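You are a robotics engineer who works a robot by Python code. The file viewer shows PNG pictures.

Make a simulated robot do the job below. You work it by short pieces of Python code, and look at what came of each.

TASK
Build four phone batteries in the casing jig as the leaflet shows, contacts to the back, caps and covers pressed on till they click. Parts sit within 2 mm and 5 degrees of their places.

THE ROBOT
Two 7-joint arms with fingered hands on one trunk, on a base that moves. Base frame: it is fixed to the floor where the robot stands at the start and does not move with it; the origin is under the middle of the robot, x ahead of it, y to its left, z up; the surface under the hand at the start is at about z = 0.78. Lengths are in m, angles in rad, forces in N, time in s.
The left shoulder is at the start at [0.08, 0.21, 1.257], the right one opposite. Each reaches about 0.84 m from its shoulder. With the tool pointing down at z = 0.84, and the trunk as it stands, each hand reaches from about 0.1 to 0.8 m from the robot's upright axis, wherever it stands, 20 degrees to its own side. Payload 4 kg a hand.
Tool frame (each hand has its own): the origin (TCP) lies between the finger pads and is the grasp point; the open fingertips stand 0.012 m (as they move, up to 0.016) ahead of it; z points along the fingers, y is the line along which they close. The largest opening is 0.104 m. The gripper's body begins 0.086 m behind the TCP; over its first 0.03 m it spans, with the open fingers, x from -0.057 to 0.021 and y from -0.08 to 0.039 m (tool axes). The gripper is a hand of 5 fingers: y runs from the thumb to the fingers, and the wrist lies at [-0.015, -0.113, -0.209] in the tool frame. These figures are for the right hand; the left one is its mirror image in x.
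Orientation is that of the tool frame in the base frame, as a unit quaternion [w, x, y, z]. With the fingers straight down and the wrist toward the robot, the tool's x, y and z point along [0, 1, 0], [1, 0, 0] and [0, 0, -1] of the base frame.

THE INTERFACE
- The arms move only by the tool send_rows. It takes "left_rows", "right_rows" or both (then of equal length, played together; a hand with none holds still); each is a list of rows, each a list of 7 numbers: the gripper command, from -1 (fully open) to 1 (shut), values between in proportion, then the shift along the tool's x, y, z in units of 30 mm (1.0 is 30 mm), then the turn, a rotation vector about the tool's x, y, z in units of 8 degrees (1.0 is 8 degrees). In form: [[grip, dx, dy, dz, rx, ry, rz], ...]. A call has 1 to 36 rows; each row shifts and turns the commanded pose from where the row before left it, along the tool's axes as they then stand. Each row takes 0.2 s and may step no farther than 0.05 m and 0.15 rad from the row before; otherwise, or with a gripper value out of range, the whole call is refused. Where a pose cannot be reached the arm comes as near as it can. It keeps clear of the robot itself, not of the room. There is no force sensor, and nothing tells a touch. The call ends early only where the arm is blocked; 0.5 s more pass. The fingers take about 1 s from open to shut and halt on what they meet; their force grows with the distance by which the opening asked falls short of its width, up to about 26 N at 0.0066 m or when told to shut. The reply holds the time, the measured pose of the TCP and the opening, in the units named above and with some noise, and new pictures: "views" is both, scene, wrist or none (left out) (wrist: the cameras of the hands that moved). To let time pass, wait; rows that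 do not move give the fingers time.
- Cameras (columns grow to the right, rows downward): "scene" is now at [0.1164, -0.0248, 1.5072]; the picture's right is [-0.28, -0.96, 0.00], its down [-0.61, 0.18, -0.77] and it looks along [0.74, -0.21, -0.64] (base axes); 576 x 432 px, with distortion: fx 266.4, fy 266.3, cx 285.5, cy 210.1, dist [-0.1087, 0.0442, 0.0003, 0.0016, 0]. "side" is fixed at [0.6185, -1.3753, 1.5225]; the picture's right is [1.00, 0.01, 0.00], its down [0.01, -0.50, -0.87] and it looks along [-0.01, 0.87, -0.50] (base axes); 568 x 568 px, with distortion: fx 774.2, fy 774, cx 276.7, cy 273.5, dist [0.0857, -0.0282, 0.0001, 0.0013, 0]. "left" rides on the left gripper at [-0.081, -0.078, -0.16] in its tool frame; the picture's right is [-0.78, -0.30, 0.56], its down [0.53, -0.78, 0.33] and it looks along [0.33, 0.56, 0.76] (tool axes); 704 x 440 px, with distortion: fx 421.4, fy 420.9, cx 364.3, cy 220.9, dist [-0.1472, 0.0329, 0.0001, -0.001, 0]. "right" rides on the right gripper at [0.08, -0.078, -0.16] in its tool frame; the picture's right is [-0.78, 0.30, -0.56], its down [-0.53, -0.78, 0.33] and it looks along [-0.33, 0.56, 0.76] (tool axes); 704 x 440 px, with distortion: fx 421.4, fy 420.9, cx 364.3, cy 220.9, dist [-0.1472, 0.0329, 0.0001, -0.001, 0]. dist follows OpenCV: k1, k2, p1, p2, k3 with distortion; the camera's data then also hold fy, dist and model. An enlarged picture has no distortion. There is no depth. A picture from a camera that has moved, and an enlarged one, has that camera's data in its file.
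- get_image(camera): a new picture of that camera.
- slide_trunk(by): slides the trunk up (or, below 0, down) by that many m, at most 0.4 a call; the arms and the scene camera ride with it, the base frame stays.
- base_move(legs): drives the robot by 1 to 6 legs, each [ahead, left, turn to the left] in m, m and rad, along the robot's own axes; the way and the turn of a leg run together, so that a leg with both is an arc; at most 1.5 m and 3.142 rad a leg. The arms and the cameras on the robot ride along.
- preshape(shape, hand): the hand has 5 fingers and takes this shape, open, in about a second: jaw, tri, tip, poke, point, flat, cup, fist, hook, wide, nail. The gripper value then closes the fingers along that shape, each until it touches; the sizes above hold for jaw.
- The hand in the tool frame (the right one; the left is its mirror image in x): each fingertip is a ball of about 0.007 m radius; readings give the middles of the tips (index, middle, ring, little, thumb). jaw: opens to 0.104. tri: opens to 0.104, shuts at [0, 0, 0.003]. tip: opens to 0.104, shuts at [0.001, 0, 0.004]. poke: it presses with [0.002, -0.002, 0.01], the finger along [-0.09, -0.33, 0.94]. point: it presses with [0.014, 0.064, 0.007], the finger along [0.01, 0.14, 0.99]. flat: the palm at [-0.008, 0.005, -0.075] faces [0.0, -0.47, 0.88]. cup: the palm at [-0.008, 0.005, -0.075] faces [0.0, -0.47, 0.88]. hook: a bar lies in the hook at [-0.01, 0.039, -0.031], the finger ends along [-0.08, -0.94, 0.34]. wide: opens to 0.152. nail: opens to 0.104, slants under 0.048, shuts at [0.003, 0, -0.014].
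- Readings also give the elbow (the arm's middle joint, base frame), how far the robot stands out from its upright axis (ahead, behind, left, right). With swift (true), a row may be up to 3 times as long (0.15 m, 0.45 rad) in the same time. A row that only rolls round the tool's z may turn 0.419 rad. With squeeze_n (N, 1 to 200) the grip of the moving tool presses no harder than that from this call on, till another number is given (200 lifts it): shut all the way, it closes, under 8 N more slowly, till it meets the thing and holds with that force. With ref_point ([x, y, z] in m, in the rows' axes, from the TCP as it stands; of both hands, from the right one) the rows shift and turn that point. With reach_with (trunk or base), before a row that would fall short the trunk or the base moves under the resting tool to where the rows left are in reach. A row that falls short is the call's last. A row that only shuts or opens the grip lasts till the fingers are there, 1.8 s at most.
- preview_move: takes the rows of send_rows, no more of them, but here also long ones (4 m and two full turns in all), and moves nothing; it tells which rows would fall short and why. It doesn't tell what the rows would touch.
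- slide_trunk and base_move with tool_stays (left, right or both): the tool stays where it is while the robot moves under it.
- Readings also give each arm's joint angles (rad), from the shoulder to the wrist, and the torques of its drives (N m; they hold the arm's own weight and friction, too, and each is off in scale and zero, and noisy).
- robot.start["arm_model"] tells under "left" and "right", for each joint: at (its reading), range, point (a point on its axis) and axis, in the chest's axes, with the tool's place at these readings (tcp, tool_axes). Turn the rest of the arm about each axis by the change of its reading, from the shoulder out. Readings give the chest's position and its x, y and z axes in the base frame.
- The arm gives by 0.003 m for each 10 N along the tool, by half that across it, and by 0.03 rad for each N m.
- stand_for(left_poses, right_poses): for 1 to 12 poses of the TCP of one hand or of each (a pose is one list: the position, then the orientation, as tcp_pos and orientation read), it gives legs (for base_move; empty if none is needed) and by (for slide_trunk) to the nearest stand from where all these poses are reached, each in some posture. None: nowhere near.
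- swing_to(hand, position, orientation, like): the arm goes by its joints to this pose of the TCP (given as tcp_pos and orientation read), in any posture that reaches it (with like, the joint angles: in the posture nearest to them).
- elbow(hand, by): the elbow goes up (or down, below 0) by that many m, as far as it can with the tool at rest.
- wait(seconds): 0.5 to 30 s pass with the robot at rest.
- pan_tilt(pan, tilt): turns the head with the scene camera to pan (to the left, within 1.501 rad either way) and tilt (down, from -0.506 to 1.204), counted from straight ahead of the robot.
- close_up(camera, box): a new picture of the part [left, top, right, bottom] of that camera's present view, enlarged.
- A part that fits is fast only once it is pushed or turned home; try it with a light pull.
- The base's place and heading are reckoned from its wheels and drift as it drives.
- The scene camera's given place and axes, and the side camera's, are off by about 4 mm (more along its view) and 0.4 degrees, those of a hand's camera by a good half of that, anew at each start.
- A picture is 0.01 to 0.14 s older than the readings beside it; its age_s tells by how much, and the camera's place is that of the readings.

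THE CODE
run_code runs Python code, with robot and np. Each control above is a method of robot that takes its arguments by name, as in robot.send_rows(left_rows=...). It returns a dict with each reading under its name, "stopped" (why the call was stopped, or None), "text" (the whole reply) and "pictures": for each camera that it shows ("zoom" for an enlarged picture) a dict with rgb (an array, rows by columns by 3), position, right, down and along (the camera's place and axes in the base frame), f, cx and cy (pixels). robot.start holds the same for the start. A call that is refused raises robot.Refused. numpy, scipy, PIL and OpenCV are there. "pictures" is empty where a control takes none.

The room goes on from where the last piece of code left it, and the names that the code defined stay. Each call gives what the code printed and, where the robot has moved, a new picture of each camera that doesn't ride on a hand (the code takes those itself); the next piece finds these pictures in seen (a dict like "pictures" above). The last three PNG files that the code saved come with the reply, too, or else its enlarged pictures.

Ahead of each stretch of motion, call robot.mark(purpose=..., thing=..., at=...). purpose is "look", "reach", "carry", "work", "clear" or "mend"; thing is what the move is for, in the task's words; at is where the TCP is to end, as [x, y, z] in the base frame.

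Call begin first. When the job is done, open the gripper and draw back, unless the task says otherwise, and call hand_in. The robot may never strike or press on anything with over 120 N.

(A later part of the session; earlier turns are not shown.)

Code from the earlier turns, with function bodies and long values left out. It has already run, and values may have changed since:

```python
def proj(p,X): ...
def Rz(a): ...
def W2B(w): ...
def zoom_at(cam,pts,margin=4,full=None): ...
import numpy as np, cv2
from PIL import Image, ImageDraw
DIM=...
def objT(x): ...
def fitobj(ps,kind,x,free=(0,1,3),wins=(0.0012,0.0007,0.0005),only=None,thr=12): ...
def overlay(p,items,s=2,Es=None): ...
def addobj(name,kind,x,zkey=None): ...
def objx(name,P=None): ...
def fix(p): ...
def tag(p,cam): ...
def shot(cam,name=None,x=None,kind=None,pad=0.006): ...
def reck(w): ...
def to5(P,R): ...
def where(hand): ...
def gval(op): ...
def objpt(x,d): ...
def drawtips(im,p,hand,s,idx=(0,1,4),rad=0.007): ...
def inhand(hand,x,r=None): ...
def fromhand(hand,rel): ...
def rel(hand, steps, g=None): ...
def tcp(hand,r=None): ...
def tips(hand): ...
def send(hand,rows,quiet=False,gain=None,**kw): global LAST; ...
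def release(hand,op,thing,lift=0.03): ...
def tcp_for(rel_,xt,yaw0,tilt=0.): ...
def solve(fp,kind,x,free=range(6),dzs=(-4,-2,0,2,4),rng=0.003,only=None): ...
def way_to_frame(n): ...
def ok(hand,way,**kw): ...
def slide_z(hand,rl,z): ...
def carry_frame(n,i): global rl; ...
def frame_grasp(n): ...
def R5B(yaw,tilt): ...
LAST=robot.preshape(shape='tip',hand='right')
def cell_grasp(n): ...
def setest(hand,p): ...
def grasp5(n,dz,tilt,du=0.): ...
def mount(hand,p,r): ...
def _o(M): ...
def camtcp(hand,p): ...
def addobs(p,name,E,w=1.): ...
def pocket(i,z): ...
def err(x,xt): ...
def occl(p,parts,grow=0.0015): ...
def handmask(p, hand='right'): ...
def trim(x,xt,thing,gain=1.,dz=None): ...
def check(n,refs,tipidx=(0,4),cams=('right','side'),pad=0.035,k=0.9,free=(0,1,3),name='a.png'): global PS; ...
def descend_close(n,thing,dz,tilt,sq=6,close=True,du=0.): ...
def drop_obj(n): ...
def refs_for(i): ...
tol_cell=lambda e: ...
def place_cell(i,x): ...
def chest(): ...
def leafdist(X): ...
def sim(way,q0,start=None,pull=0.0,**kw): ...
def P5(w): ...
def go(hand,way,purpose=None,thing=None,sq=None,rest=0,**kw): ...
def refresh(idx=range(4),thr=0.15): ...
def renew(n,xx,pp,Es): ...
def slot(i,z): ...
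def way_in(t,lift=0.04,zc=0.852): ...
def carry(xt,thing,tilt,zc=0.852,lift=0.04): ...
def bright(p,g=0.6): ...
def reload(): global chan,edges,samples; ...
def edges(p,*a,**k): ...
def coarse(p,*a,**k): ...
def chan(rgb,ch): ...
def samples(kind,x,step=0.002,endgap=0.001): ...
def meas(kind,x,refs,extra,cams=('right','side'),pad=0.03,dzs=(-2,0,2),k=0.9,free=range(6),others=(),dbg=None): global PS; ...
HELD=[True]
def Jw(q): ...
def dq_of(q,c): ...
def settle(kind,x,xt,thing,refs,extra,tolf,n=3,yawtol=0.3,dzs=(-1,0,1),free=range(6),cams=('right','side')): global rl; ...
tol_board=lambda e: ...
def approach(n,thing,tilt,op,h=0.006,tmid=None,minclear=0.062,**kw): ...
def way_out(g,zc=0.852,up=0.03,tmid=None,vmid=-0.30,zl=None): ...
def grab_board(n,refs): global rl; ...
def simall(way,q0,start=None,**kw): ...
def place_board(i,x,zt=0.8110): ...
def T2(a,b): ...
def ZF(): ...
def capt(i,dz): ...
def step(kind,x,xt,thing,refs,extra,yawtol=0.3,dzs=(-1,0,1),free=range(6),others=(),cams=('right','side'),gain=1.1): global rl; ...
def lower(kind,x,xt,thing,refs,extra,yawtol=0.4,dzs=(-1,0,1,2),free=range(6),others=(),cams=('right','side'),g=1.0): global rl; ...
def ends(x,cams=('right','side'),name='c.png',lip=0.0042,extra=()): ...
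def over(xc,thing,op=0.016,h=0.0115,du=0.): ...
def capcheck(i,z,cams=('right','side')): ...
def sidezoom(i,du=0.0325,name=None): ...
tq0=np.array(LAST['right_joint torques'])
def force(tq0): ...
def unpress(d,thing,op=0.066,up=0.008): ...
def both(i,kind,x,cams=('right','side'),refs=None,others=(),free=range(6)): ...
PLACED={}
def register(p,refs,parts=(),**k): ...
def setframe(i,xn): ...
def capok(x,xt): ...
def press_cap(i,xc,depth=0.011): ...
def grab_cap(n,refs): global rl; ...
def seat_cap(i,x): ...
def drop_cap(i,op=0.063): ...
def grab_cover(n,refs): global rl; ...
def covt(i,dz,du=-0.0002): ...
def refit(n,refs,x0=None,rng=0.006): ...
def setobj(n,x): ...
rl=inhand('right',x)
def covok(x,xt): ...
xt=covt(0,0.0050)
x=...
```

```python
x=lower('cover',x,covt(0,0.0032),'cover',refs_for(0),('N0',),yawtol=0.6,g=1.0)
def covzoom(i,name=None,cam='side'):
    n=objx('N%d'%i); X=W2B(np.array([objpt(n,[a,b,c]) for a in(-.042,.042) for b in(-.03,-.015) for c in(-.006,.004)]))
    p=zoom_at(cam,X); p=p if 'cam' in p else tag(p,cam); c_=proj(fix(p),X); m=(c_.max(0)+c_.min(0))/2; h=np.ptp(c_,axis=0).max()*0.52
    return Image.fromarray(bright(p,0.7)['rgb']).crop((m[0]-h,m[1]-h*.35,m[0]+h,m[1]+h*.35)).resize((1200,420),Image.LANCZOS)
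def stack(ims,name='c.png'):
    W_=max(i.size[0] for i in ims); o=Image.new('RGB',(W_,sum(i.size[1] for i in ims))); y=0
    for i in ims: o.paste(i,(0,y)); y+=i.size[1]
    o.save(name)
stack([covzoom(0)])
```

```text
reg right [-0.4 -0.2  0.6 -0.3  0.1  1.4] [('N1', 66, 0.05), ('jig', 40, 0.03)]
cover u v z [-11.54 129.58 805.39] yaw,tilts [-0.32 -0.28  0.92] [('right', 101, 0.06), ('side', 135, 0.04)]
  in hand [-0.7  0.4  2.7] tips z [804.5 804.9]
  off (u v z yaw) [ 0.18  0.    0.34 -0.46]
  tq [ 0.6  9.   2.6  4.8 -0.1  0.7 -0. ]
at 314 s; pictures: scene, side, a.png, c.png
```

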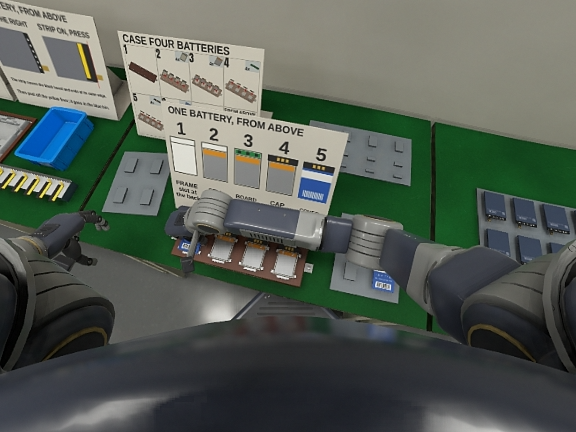

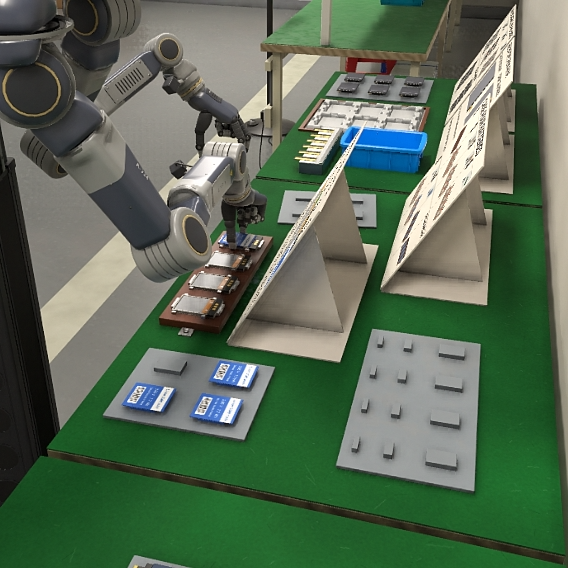

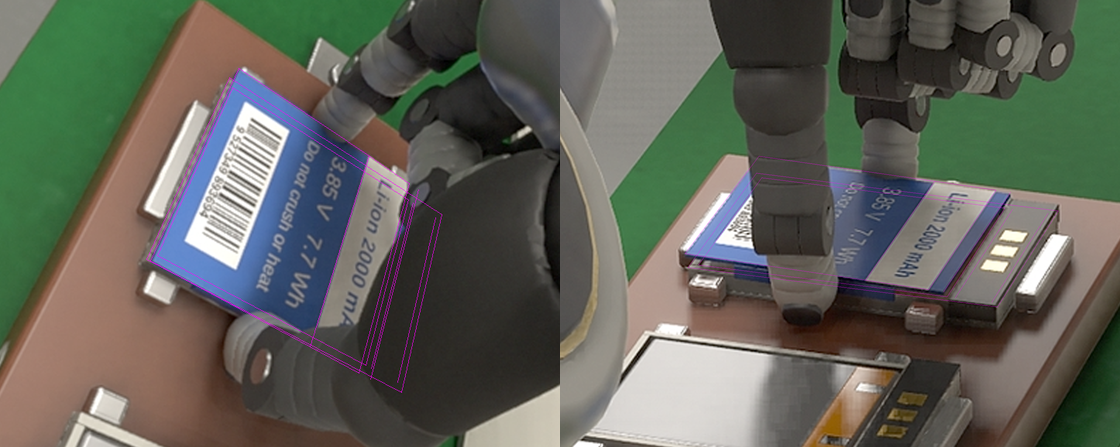

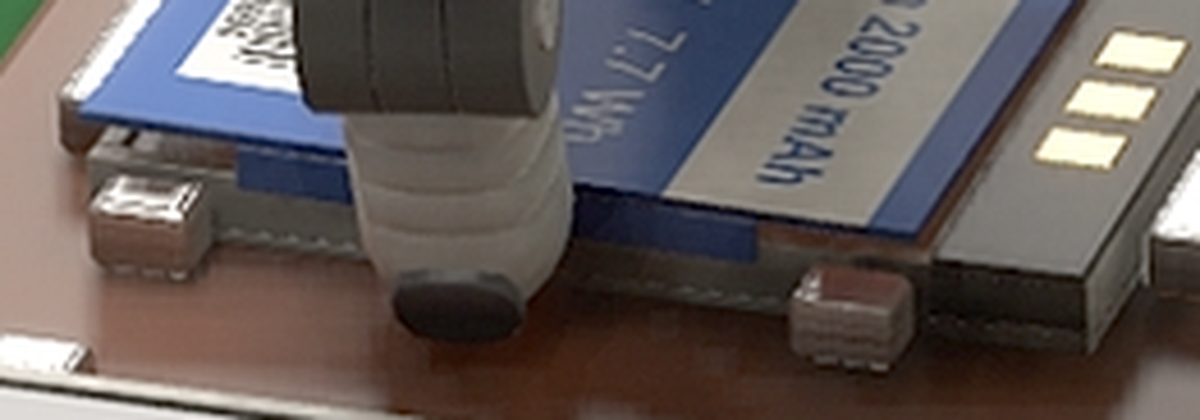

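```python
def covmeas(i,dz):
    x=meas('cover',covt(i,dz),refs_for(i),('N%d'%i,),dzs=(-1,0,1),k=0.75); err(x,covt(i,0.0)); return x
release('right',0.064,'cover',lift=0.0); HELD[0]=False
x=covmeas(0,0.0022); imA=covzoom(0); stack([imA])
```

```text
right 1 rows t=315.6 [-11.69 129.5  808.07  89.82   0.24   0.3 ] dev [ 1.2  0.8 -0.1] [ 0.1 -0.1  0. ] open 0.0672 elb [ 0.03 -0.29  1.  ] q [-0.42  0.6  -1.04  1.23  0.48 -0.92  0.04]
  reg right [-0.4 -0.1  0.6 -0.5  0.2  1.2] [('N1', 67, 0.04), ('jig', 40, 0.04)]
cover u v z [-10.99 128.81 804.45] yaw,tilts [-0.13  0.37 -0.1 ] [('right', 111, 0.06), ('side', 133, 0.04)]
  in hand [-0.9 -0.   3.3] tips z [803.1 804.9]
  off (u v z yaw) [ 0.73 -0.76  2.61 -0.27]
at 316 s; pictures: scene, side, a.png, c.png
```

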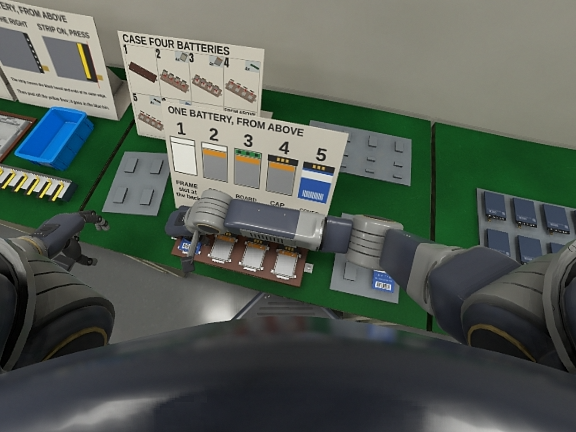

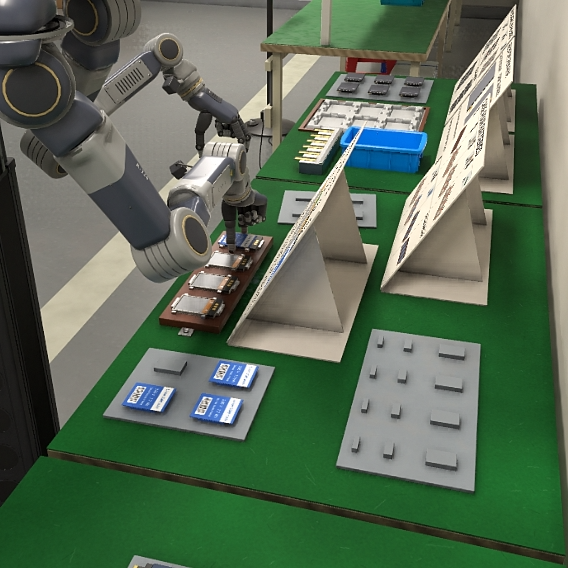

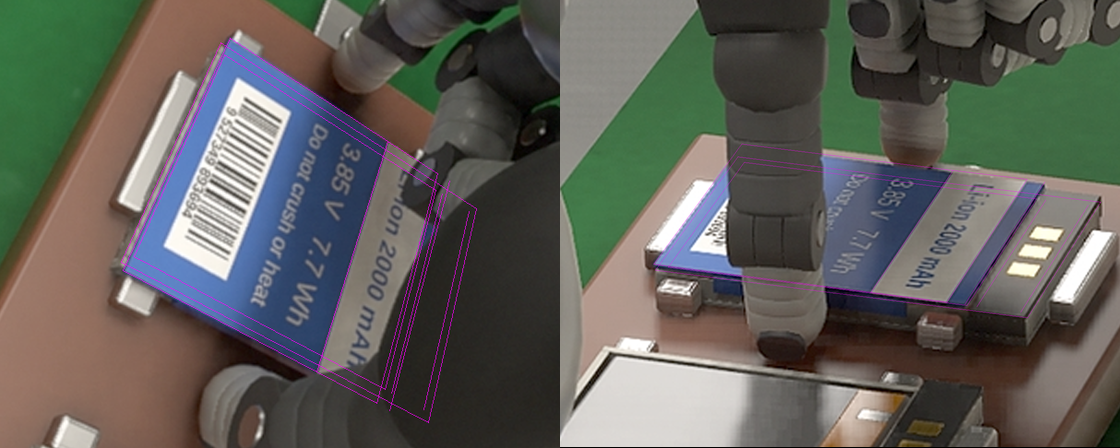

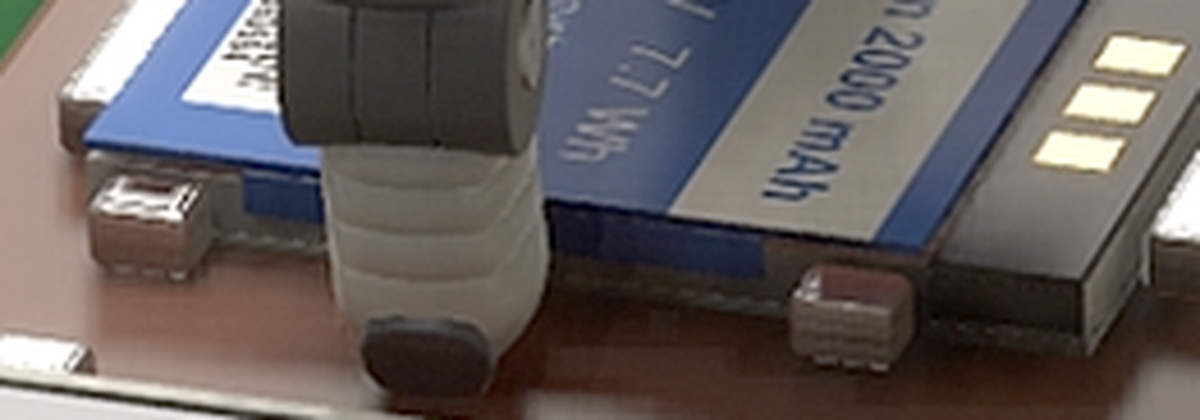

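```python
def gap(i,xv):
    p=fix(shot('side',x=np.r_[objx('N%d'%i),0,0],kind='frame',pad=0.004)); k0=np.array(PLACED['cap%d'%i][1]); k0[4:]=0
    k,Es,q=fitobj([p],'cap',k0,free=(0,1,3),wins=(0.001,0.0006,0.0004))
    v,Ev,qv=fitobj([p],'cover',np.array(xv),free=(0,1,3),wins=(0.001,0.0006,0.0004))
    print('cap moved',((k-k0)[:2]*1000).round(2),np.degrees(k[3]).round(2),q,'cover',(v[:3]*1000).round(2),np.degrees(v[3]).round(2),qv)
    g=[((objpt(k[:4],[-DIM['kL']/2,s*.027,0])-objpt(v[:4],[DIM['vL']/2,s*.027,0]))*1000)[:2].round(2) for s in(1,-1)]; print('gap left, right (u,v)',g)
    im=overlay(bright(p,0.8),[('cap',k),('cover',v)],3); c=proj(p,W2B(k[None,:3]-[0.012,0,0]))[0]*3; im.crop((c[0]-450,c[1]-300,c[0]+450,c[1]+300)).save('b.png'); return k,v
k,v=gap(0,x)
```

```text
cap moved [-0.12 -1.03] 0.11 (72, 0.05) cover [-11.16 128.77 804.45] -0.26 (133, 0.032)
gap left, right (u,v) [array([-0.19, -0.12]), array([ 0.16, -0.12])]
at 316 s; pictures: b.png
```

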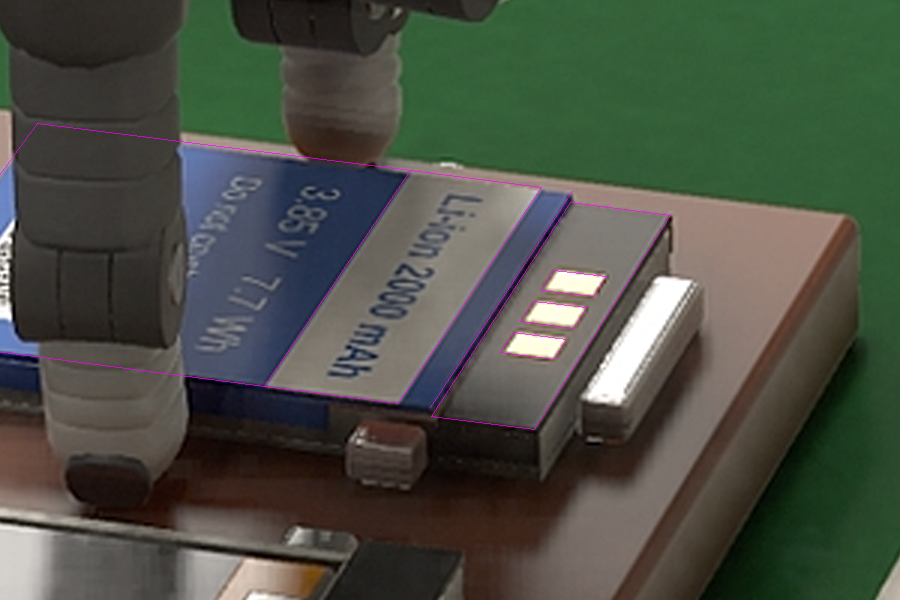

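```python
def over_cover(i,xc,op=0.022):
    t=tips('right')[[0,4]].mean(0); tg=objpt(xc[:4],[0,0.0,0.0118]); d=tg-t; g=gval(op)
    rows=rel('right',[(0,0,d[2]*0.75),(d[0]*.5,d[1]*.5,d[2]*0.25)])+rel('right',[(d[0]*.5,d[1]*.5,0)],g=g)+rel('right',[(0,0,0)],g=g)
    robot.mark(purpose='reach',thing='cover',at=reck(to5(*tcp('right'))[:3]+d)); send('right',rows,quiet=True,squeeze_n=26)
    x=covmeas(i,xc[2]-ZF()); t=tips('right')[[0,4]]; print('  tips in cover frame',(((t-x[:3])@Rz(x[3]))*1000).round(1).tolist()); return x
def push_cover(i,xc,depth):
    global tq0,DD
    t=tips('right')[[0,4]].mean(0); d=objpt(xc[:4],[0,0,0.0072])-t; assert np.abs(d[:2]).max()<0.004
    tq0=np.array(LAST['right_joint torques']); DD=-d[2]+depth
    robot.mark(purpose='work',thing='cover',at=reck(to5(*tcp('right'))[:3]+d-[0,0,0.002])); r_=(DD+d[2]*.8)/4
    send('right',rel('right',[(d[0]*.5,d[1]*.5,d[2]*.8),(-0.0005,0,-r_),(-0.0003,-0.0003,-r_),(0,-0.0003,-r_),(0,0,-r_),(0,0,0)]),quiet=True); print('  force',force(tq0))
x=over_cover(0,x); imA=covzoom(0); push_cover(0,x,0.012); imB=covzoom(0); xp=covmeas(0,0.0013); stack([imA,imB])
```

```text
reg right [ 0.5  0.6  0.6 -0.7  0.5 -0.5] [('N1', 74, 0.04), ('jig', 50, 0.04)]
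cover u v z [-10.95 128.78 804.47] yaw,tilts [-0.23  0.46 -0.21] [('right', 115, 0.06), ('side', 140, 0.03)]
  in hand [ 0.5  0.4 15.7] tips z [816.2 817.5]
  off (u v z yaw) [ 0.77 -0.79  2.63 -0.37]
  tips in cover frame [[0.5, 16.3, 11.7], [0.5, -17.3, 13.0]]
  force [ -0.6  10.3 -22.5]
  reg right [ 2.2 -0.6  1.3  0.1  3.8  1.7] [('N0', 8, 0.34), ('N1', 63, 0.05), ('jig', 51, 0.08)]
cover u v z [-11.47 129.08 802.93] yaw,tilts [ 0.01  0.49 -0.34] [('right', 105, 0.06), ('side', 137, 0.03)]
  in hand [ 0.2 -1.4 11.6] tips z [813.  812.6]
  off (u v z yaw) [ 0.25 -0.49  1.08 -0.13]
at 320 s; pictures: scene, side, a.png, c.png
```

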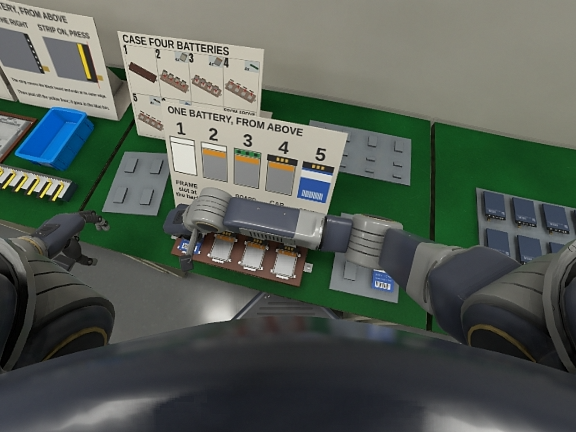

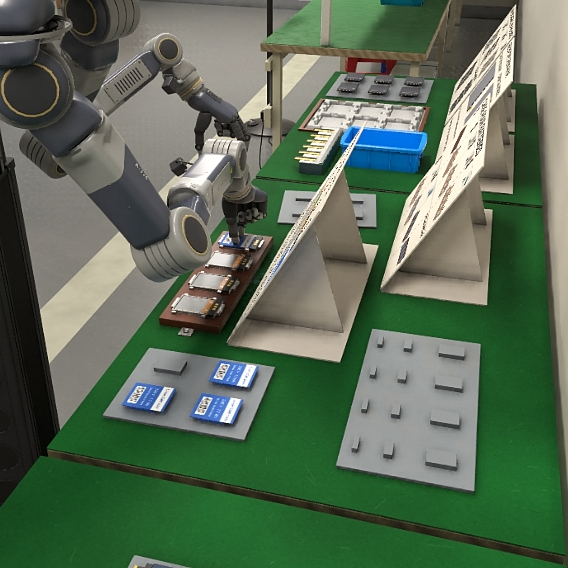

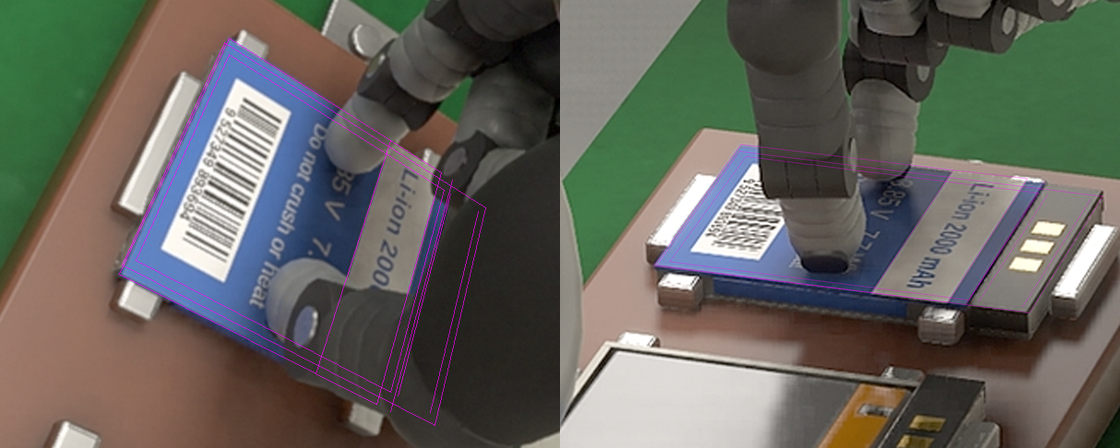

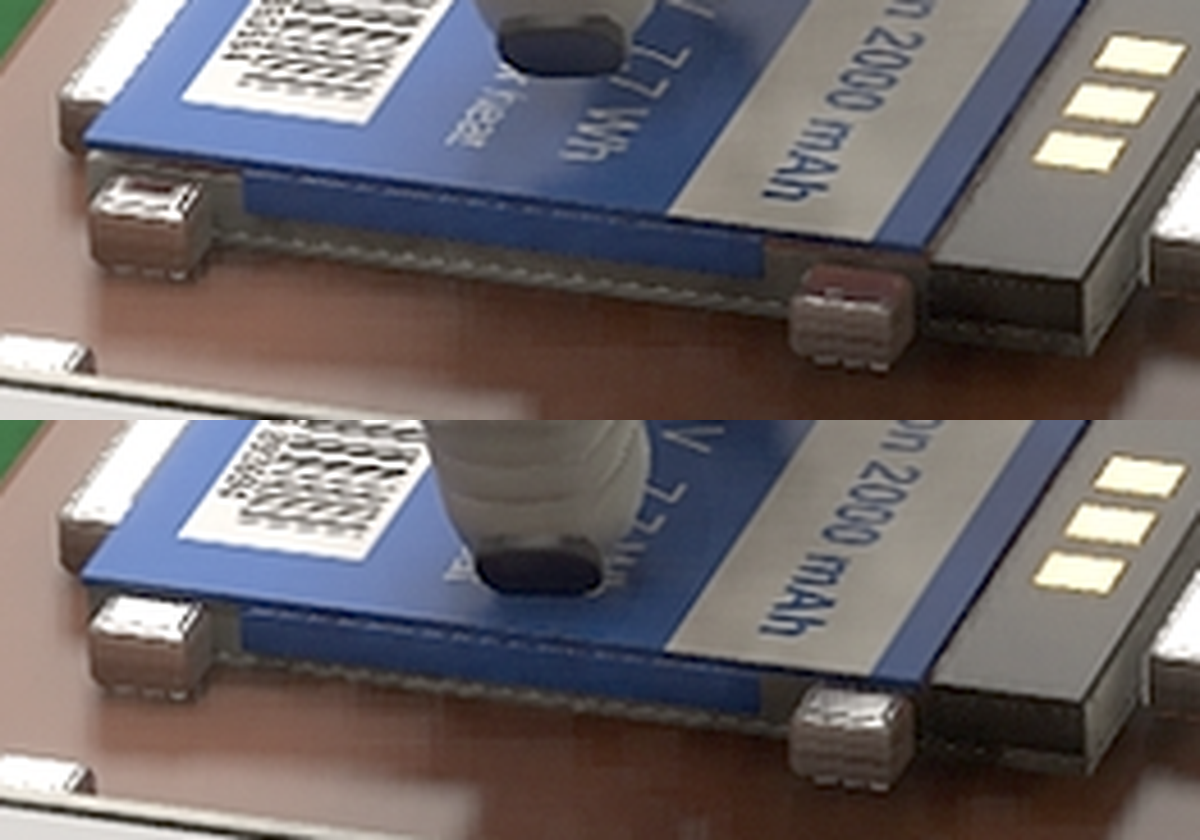

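```python
unpress(DD,'cover'); imC=covzoom(0); xf=covmeas(0,0.0013); k,v=gap(0,xf); stack([imA,imB,imC])
```

```text
right 3 rows t=320.9 [-11.98 130.2  834.38  89.77   0.25   0.21] dev [ -2.   -0.8 -13.3] [ 0.3  0.1 -0.1] open 0.0637 elb [ 0.03 -0.28  1.  ] q [-0.42  0.61 -1.02  1.28  0.48 -0.98  0.06]
  reg right [ 1.   0.2  0.  -0.5  1.5  0.5] [('N1', 72, 0.04), ('jig', 54, 0.05)]
cover u v z [-11.45 129.63 803.22] yaw,tilts [ 0.09  0.19 -0.18] [('right', 144, 0.04), ('side', 146, 0.02)]
  in hand [-1.3  0.8 23.5] tips z [821.8 824.2]
  off (u v z yaw) [ 0.26  0.06  1.37 -0.05]
cap moved [-0.06 -0.21] 0.28 (71, 0.128) cover [-11.6  129.74 803.22] 0.03 (146, 0.02)
gap left, right (u,v) [array([ 0.36, -0.45]), array([ 0.6 , -0.45])]
at 321 s; pictures: scene, side, a.png, b.png, c.png
```

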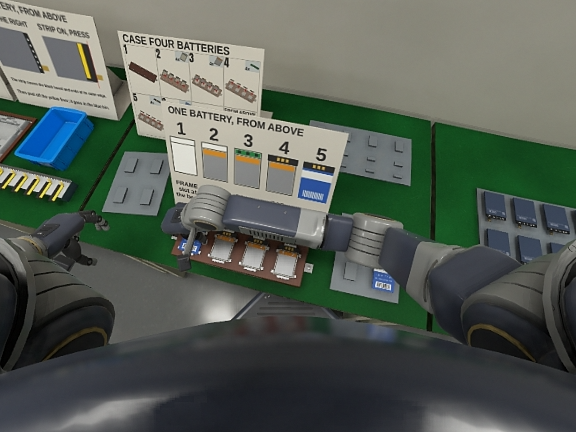

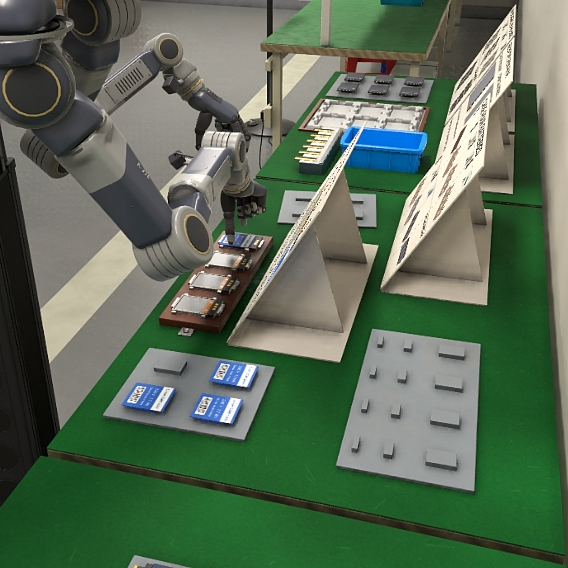

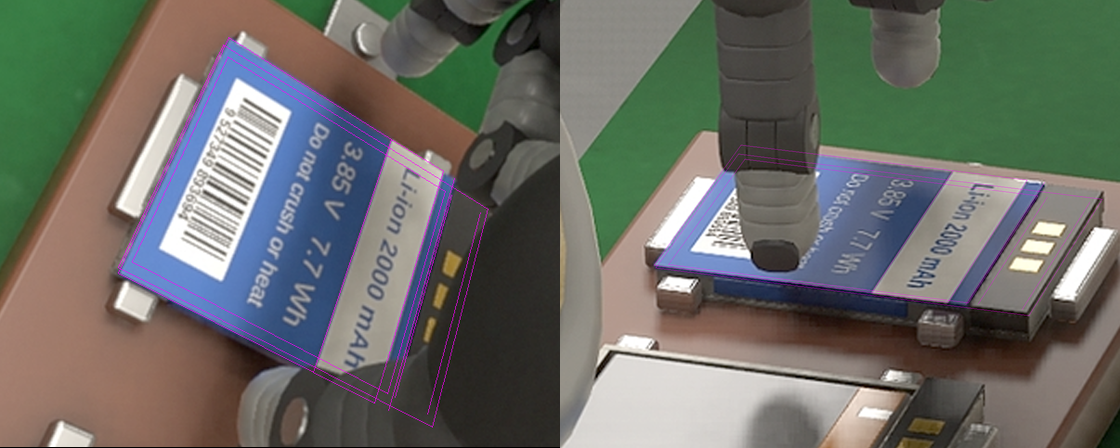

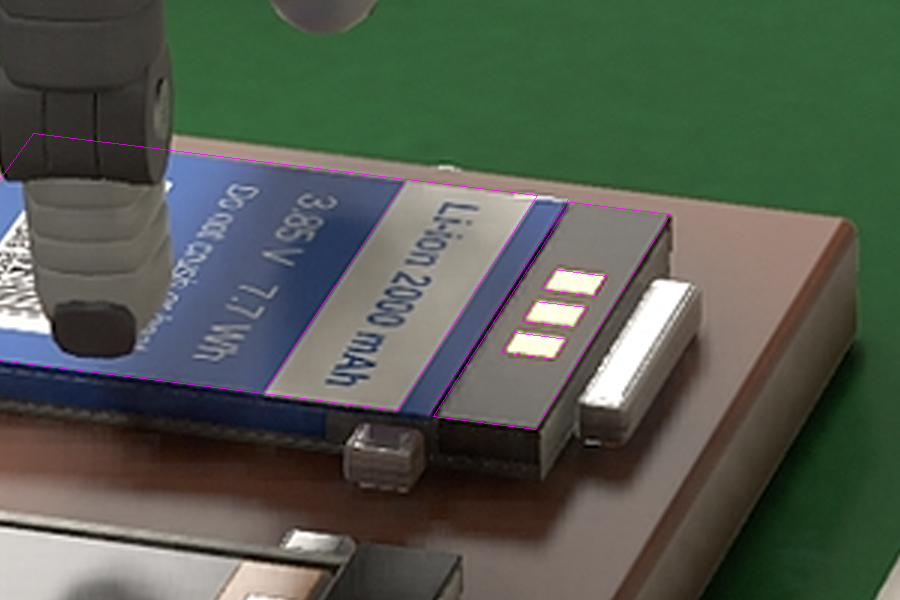

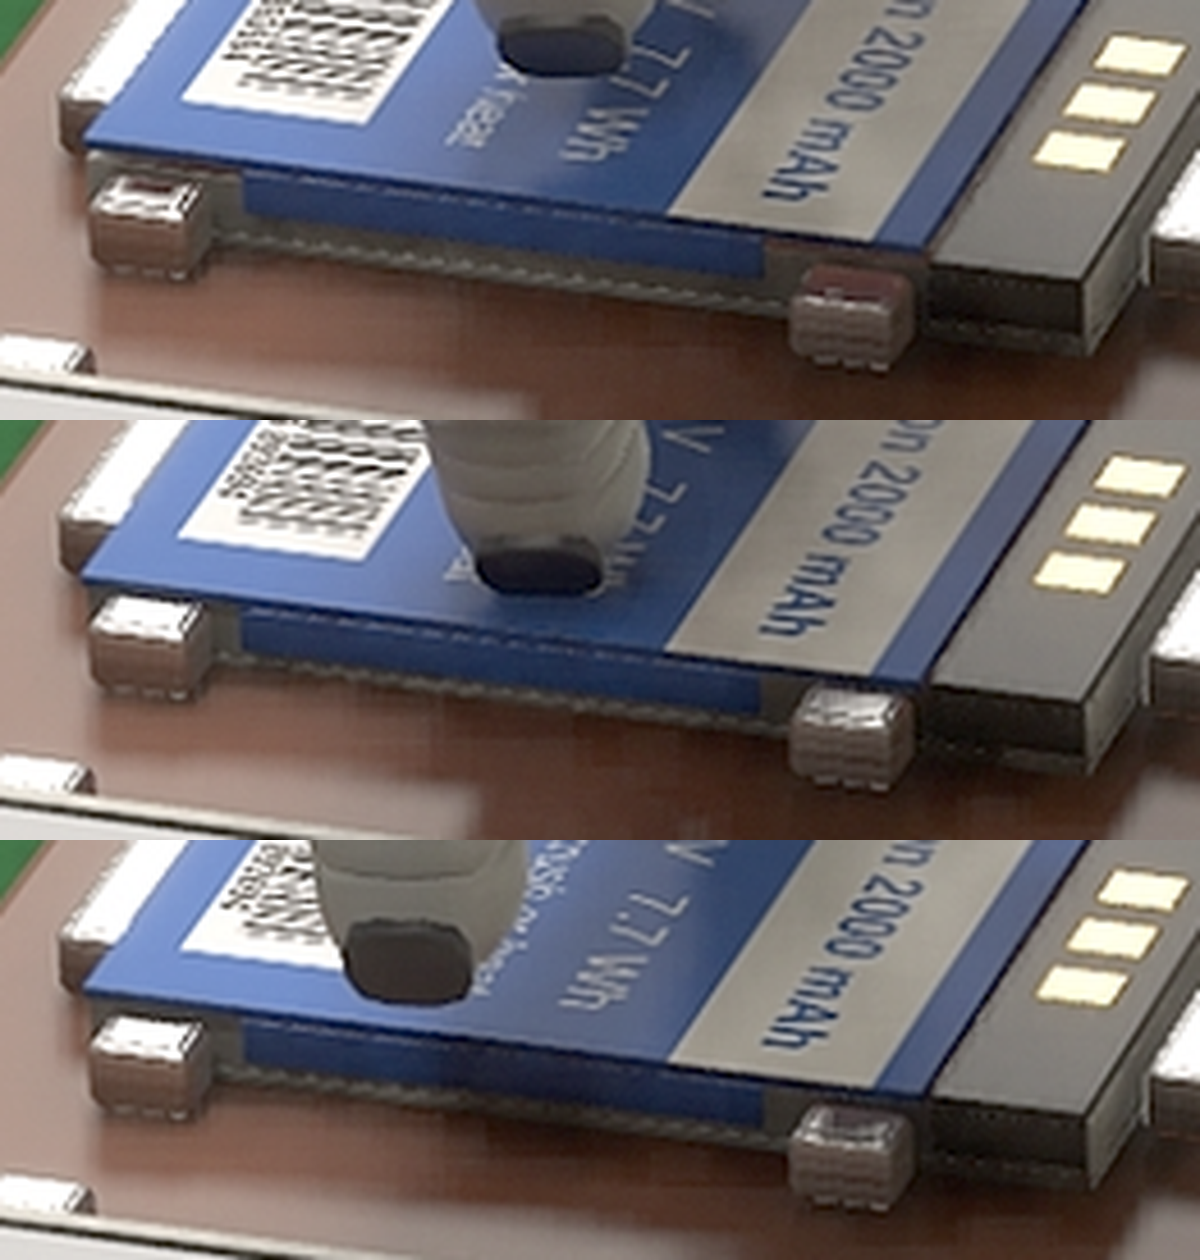

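```python
DONE={}
def finish(i,xf):
    addobj('W%d'%i,'cover',xf[:4],'covS%d'%i); DONE[i]=xf; print(objx('W%d'%i))
def refs_for(i): return tuple(('W%d' if j in DONE else 'N%d')%j for j in(i-1,i,i+1) if 0<=j<4)+('jig',)
finish(0,xf)
approach('V2','cover',0,0.064,up=0.010,zl=0.832); x=refit('V2',('V2',),rng=0.002) if False else check('V2',('V2','V4'),k=1.0)
```

```text
[-0.0115  0.1296  0.8032  0.0015]
sim (array([ 0.57, -0.32,  0.26,  1.93,  0.65, -1.96, -2.04]), array([-0.22, -0.33,  0.98]), np.float64(0.163))
right 19 rows t=324.8 [  11.73 -375.34  805.34   90.82    0.     -0.03] dev [-0.7 -0.9  0.9] [-0.1  0.   0.3] open 0.0638 elb [-0.22 -0.34  0.98] q [ 0.46 -0.34  0.35  1.94  0.7  -1.94 -2.01]
  reg right [-0.1 -0.4  0.8  0.9 -0.3 -1.2] [('V2', 103, 0.03), ('V4', 67, 0.04)]
V2 moved [-0.  0.  0.] [1.03 0.   0.  ] [136, 131]
  tips in part frame [[2.1, 37.8, 5.5], [0.0, -40.7, 6.9]] [  12.82 -375.91  805.03   90.83   -0.01   -0.07]
at 325 s; pictures: scene, side, a.png
```

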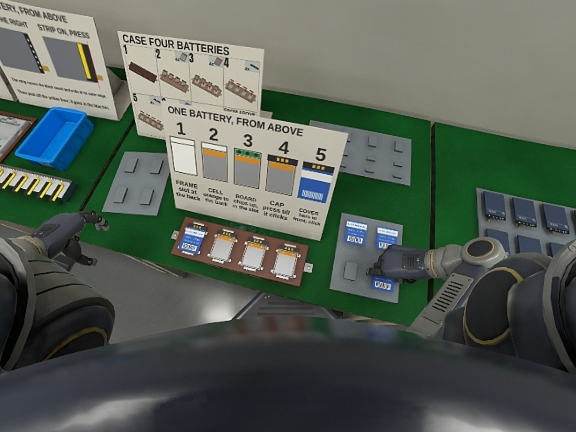

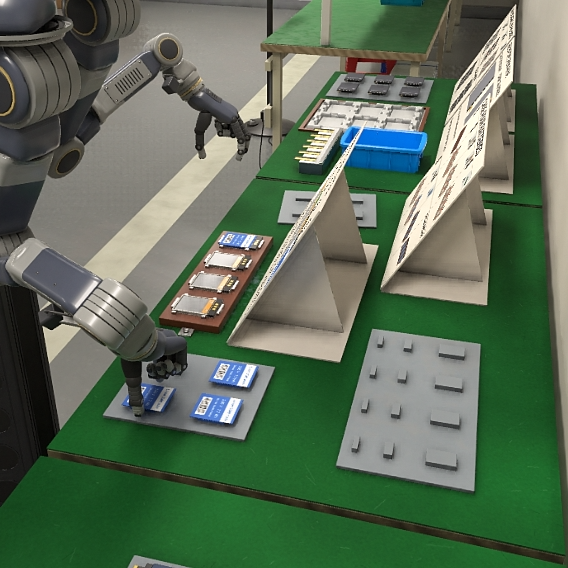

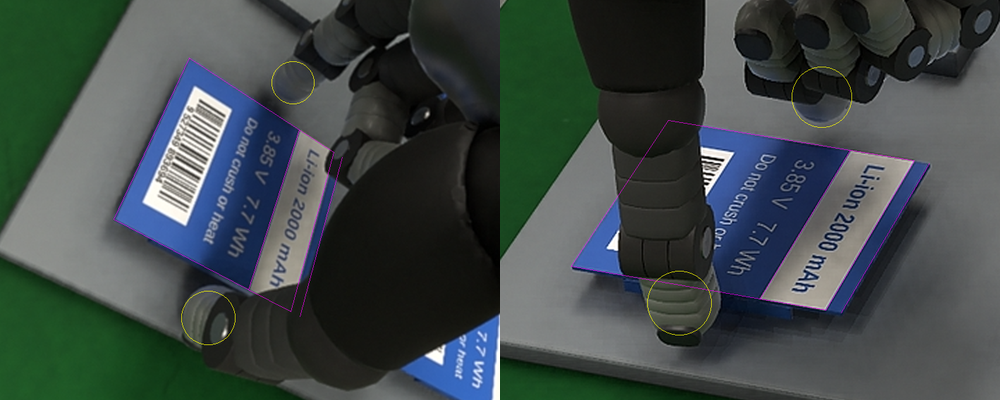

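```python
def grab_cover(n,refs):
    global rl
    descend_close(n,'cover',-0.0014,0,sq=6,close=False)
    x=check(n,refs,cams=('right','side'),name='b.png',k=1.1); h=where('right')[2]-objx(n)[2]*1000; print('TCP over top',h)
    if h>2.9: send('right',rel('right',[(0,0,-(h-2.2)*1e-3)]),quiet=True)
    send('right',[[1.,0,0,0,0,0,0]],squeeze_n=6)
    if LAST['right_gripper_width']>0.0535: send('right',rel('right',[(0,0,0.0005)],g=1.)+[[1.,0,0,0,0,0,0]])
    x=check(n,refs,cams=('right','side'),free=range(6),name='b.png',k=1.1); rl=inhand('right',x); print(rl[1]*1000,LAST['right_gripper_width']); HELD[0]=True
    return 0.0490<LAST['right_gripper_width']<0.054 and 0.0004<rl[1][2]<0.0034
good=grab_cover('V2',('V2','V4')); print(good)
```

```text
right 3 rows t=325.9 [  12.19 -374.75  797.59   90.77   -0.01   -0.08] dev [-0.1 -0.2  0.7] [-0.   0.   0.2] open 0.0638 elb [-0.23 -0.34  0.98] q [ 0.45 -0.34  0.35  1.92  0.69 -1.91 -2.01]
  reg right [ 0.4  1.1 -0.5 -1.4  0.7 -1.8] [('V2', 87, 0.02), ('V4', 59, 0.04)]
V2 moved [-0.  0.  0.] [0.99 0.   0.  ] [107, 130]
  tips in part frame [[2.2, 39.8, -2.3], [0.1, -38.7, -1.0]] [  12.81 -373.93  797.26   90.78   -0.05   -0.13]
TCP over top 2.0418091755184378
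right 1 rows t=327.5 [  12.48 -374.23  797.64   90.77    0.01   -0.19] dev [-0.8 -0.7  0.9] [-0.2  0.2  0. ] open 0.0492 elb [-0.23 -0.34  0.98] q [ 0.45 -0.34  0.35  1.92  0.7  -1.91 -2.01]
  reg right [-0.1 -1.  -0.5 -0.7  1.4 -0.2] [('V2', 74, 0.04), ('V4', 58, 0.03)]
V2 moved [ 0.2  0.2 -0.3] [ 0.87 -0.3  -0.19] [98, 126]
  tips in part frame [[-0.3, 32.0, -0.6], [-0.8, -33.2, -0.0]] [  11.97 -373.67  798.09   90.75   -0.04   -0.27]
[-0.1646 -2.0718  3.127 ] 0.0492
True
at 328 s; pictures: scene, side, b.png
```

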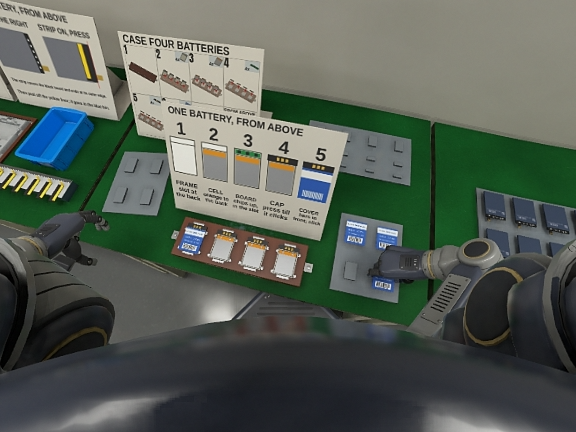

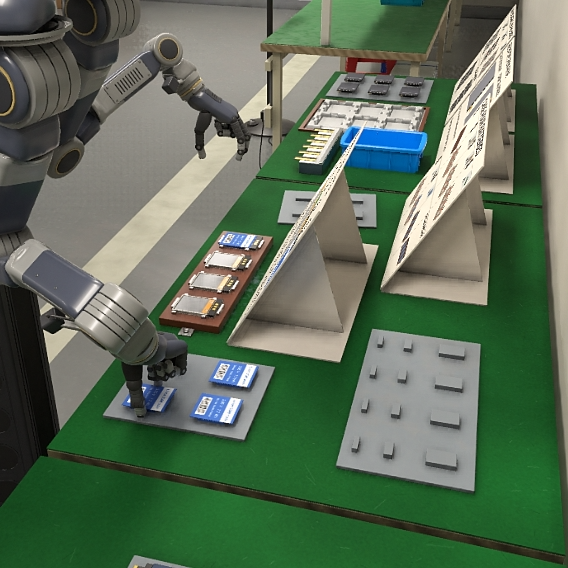

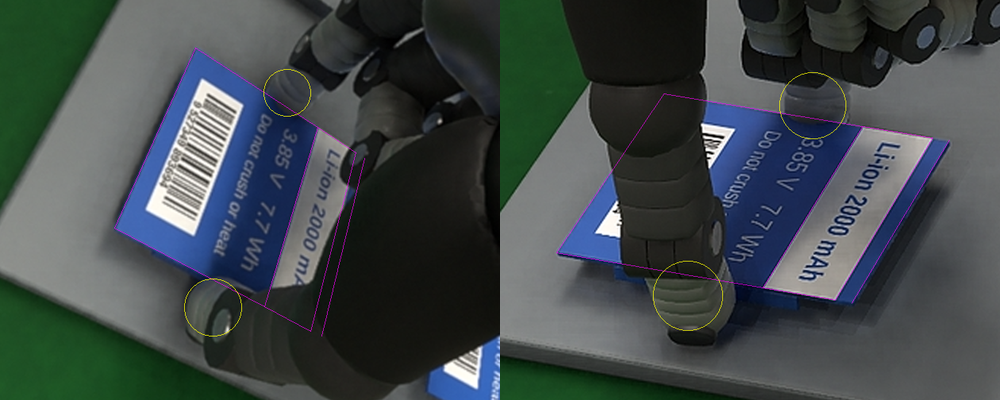

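```python
def lift_carry(n,refs,i):
    global rl
    robot.mark(purpose='carry',thing='cover',at=reck(tcp_for(rl,covt(i,0.003),90,0)[:3]))
    send('right',rel('right',[(0,0,0.002),(0,0,0.004)]))
    x=fromhand('right',rl); ps=[shot('right',n,pad=0.05),shot('side',n,pad=0.012)]
    if refs: register(ps[0],refs,[('cover',x)])
    fp=[fix(p) for p in ps]; setest('right',ps[0]); x,Es=solve(fp,'cover',fromhand('right',rl),range(6),(-2,0,2)); r2=inhand('right',x)
    print('in hand',(r2[1]*1000).round(1),np.degrees(x[3:]).round(2),LAST['right_gripper_width']); drawtips(overlay(fp[1],[('cover',x)],1),fp[1],'right',1,idx=(0,4)).save('b.png')
    if not(LAST['right_gripper_width']>0.0485 and abs(np.degrees(x[4]))<1.5 and abs(np.degrees(x[5]))<2.5 and r2[1][2]<0.004): return x,False
    rl=r2; carry(covt(i,0.0130),'cover',0,zc=0.846,lift=0.034); x=meas('cover',fromhand('right',rl),refs_for(i),('N%d'%i,),dzs=(-2,0,2),k=0.75); rl=inhand('right',x); err(x,covt(i,0.0130)); return x,True
x,good=lift_carry('V2',('V4',),1); print(good)
```

```text
right 2 rows t=328.4 [  11.58 -373.3   803.14   90.75    0.01   -0.25] dev [-1.   0.9 -2.4] [0.1 0.2 0. ] open 0.0488 elb [-0.23 -0.34  0.98] q [ 0.45 -0.35  0.35  1.93  0.7  -1.92 -2.  ]
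  reg right [ 0.8 -0.   0.1  0.5  0.5 -0.7] [('V4', 66, 0.04)]
in hand [-0.4 -1.9  4.3] [ 0.57 -0.05 -0.33] 0.0488
False
at 328 s; pictures: scene, side, b.png
```

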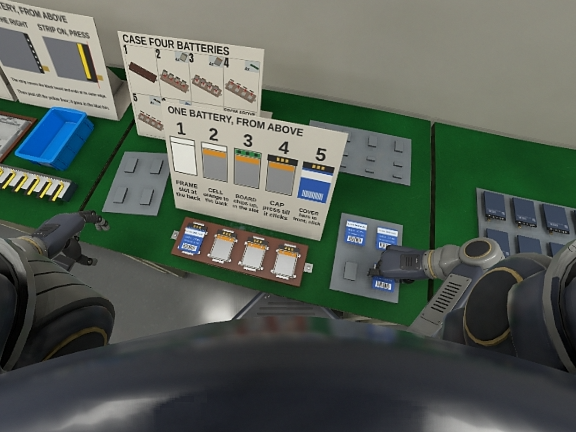

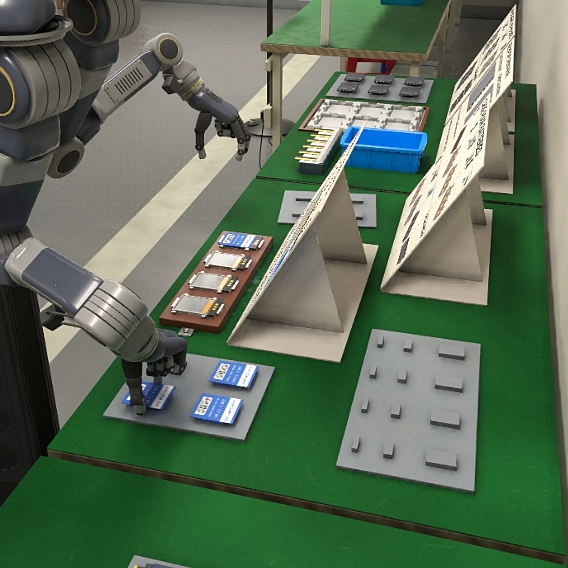

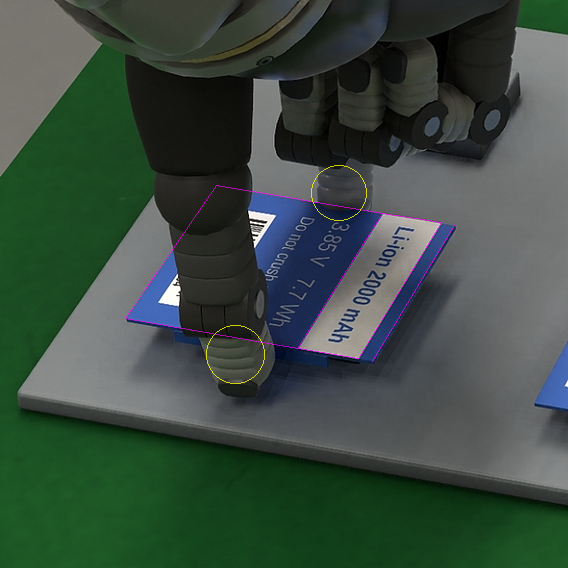

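```python
def handonly(p,x0):
    fp=fix(p); P,R=camtcp('right',p); x,Es=solve([fp],'cover',x0,range(6),(-1,0,1),rng=0.002); Ro,to=objT(x)
    return (R.T@(to-P)*1000).round(2),np.degrees(x[3:]).round(2),len(Es[0])
print('before lift',handonly(PS[0],np.r_[objx('V2'),0,0]))
p=shot('right',x=x,kind='cover',pad=0.01); print('now',handonly(p,x),LAST['right_gripper_width'])
r=robot.wait(seconds=2); print(r['right_gripper_width'])
p=shot('right',x=x,kind='cover',pad=0.01); print('after',handonly(p,x))
```

```text
before lift (array([ 0.16, -2.37,  2.48]), array([ 0.94, -0.31, -0.23]), 97)
now (array([ 0.26, -2.56,  2.71]), array([ 0.59, -0.33, -0.34]), 97) 0.0488
0.0488
after (array([ 0.31, -2.34,  2.59]), array([ 0.36, -0.62, -0.24]), 99)
at 330 s; pictures: scene, side, 1500_zoom.png, 1503_zoom.png
```

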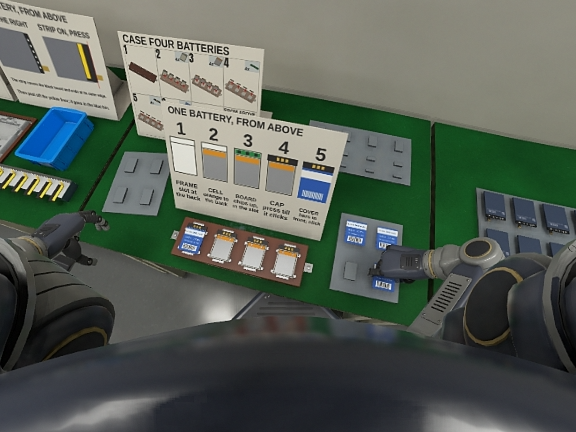

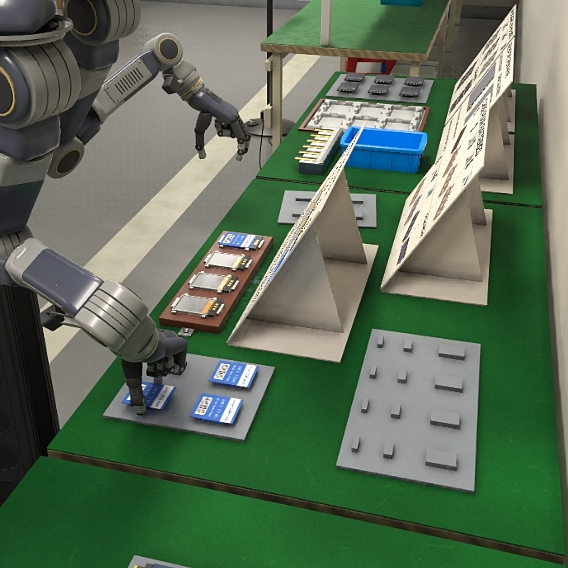

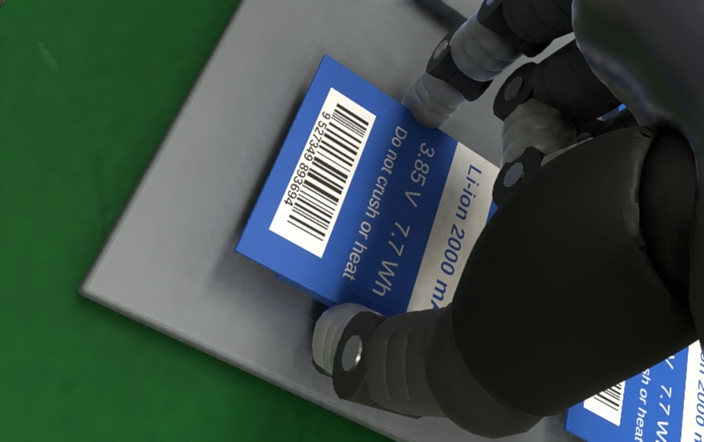

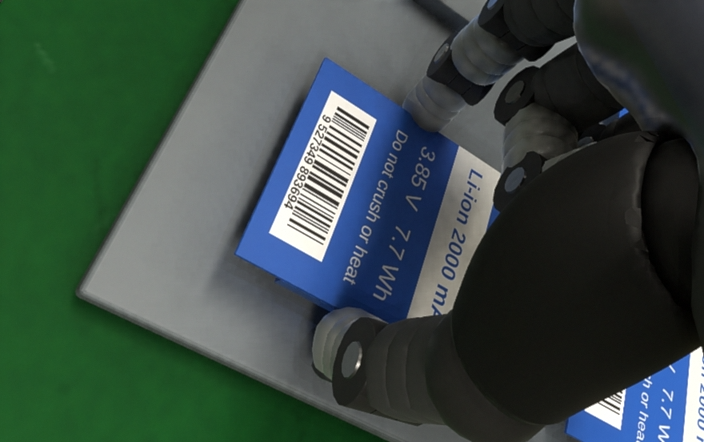

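```python
rl=(inhand('right',x)[0],np.array([0.0001,-0.0023,0.0028]))
carry(covt(1,0.0130),'cover',0,zc=0.846,lift=0.034); x=meas('cover',fromhand('right',rl),refs_for(1),('N1',),dzs=(-2,0,2),k=0.75); rl=inhand('right',x); err(x,covt(1,0.0130))
```

```text
sim (array([-0.03,  0.34, -1.18,  1.56,  0.4 , -1.05, -0.13]), array([-0.02, -0.36,  0.97]), np.float64(0.179))
right 17 rows t=334.6 [-10.8   47.31 815.23  90.29   0.03   0.07] dev [ 0.   0.5 -3.4] [ 0.2  0.1 -0.1] open 0.0491 elb [-0.02 -0.36  0.97] q [-0.05  0.33 -1.14  1.56  0.39 -1.06 -0.14]
  reg right [ 0.1  0.2 -0.4 -2.4 -0.3  0.5] [('W0', 79, 0.04), ('N1', 24, 0.06), ('N2', 57, 0.05), ('jig', 99, 0.09)]
cover u v z [-10.98  44.91 812.08] yaw,tilts [ 0.09 -0.4  -0.27] [('right', 99, 0.05), ('side', 131, 0.04)]
  in hand [ 0.  -2.4  3.1] tips z [810.3 812.5]
  off (u v z yaw) [-0.06  0.24 -2.76  0.02]
at 335 s; pictures: scene, side, a.png
```

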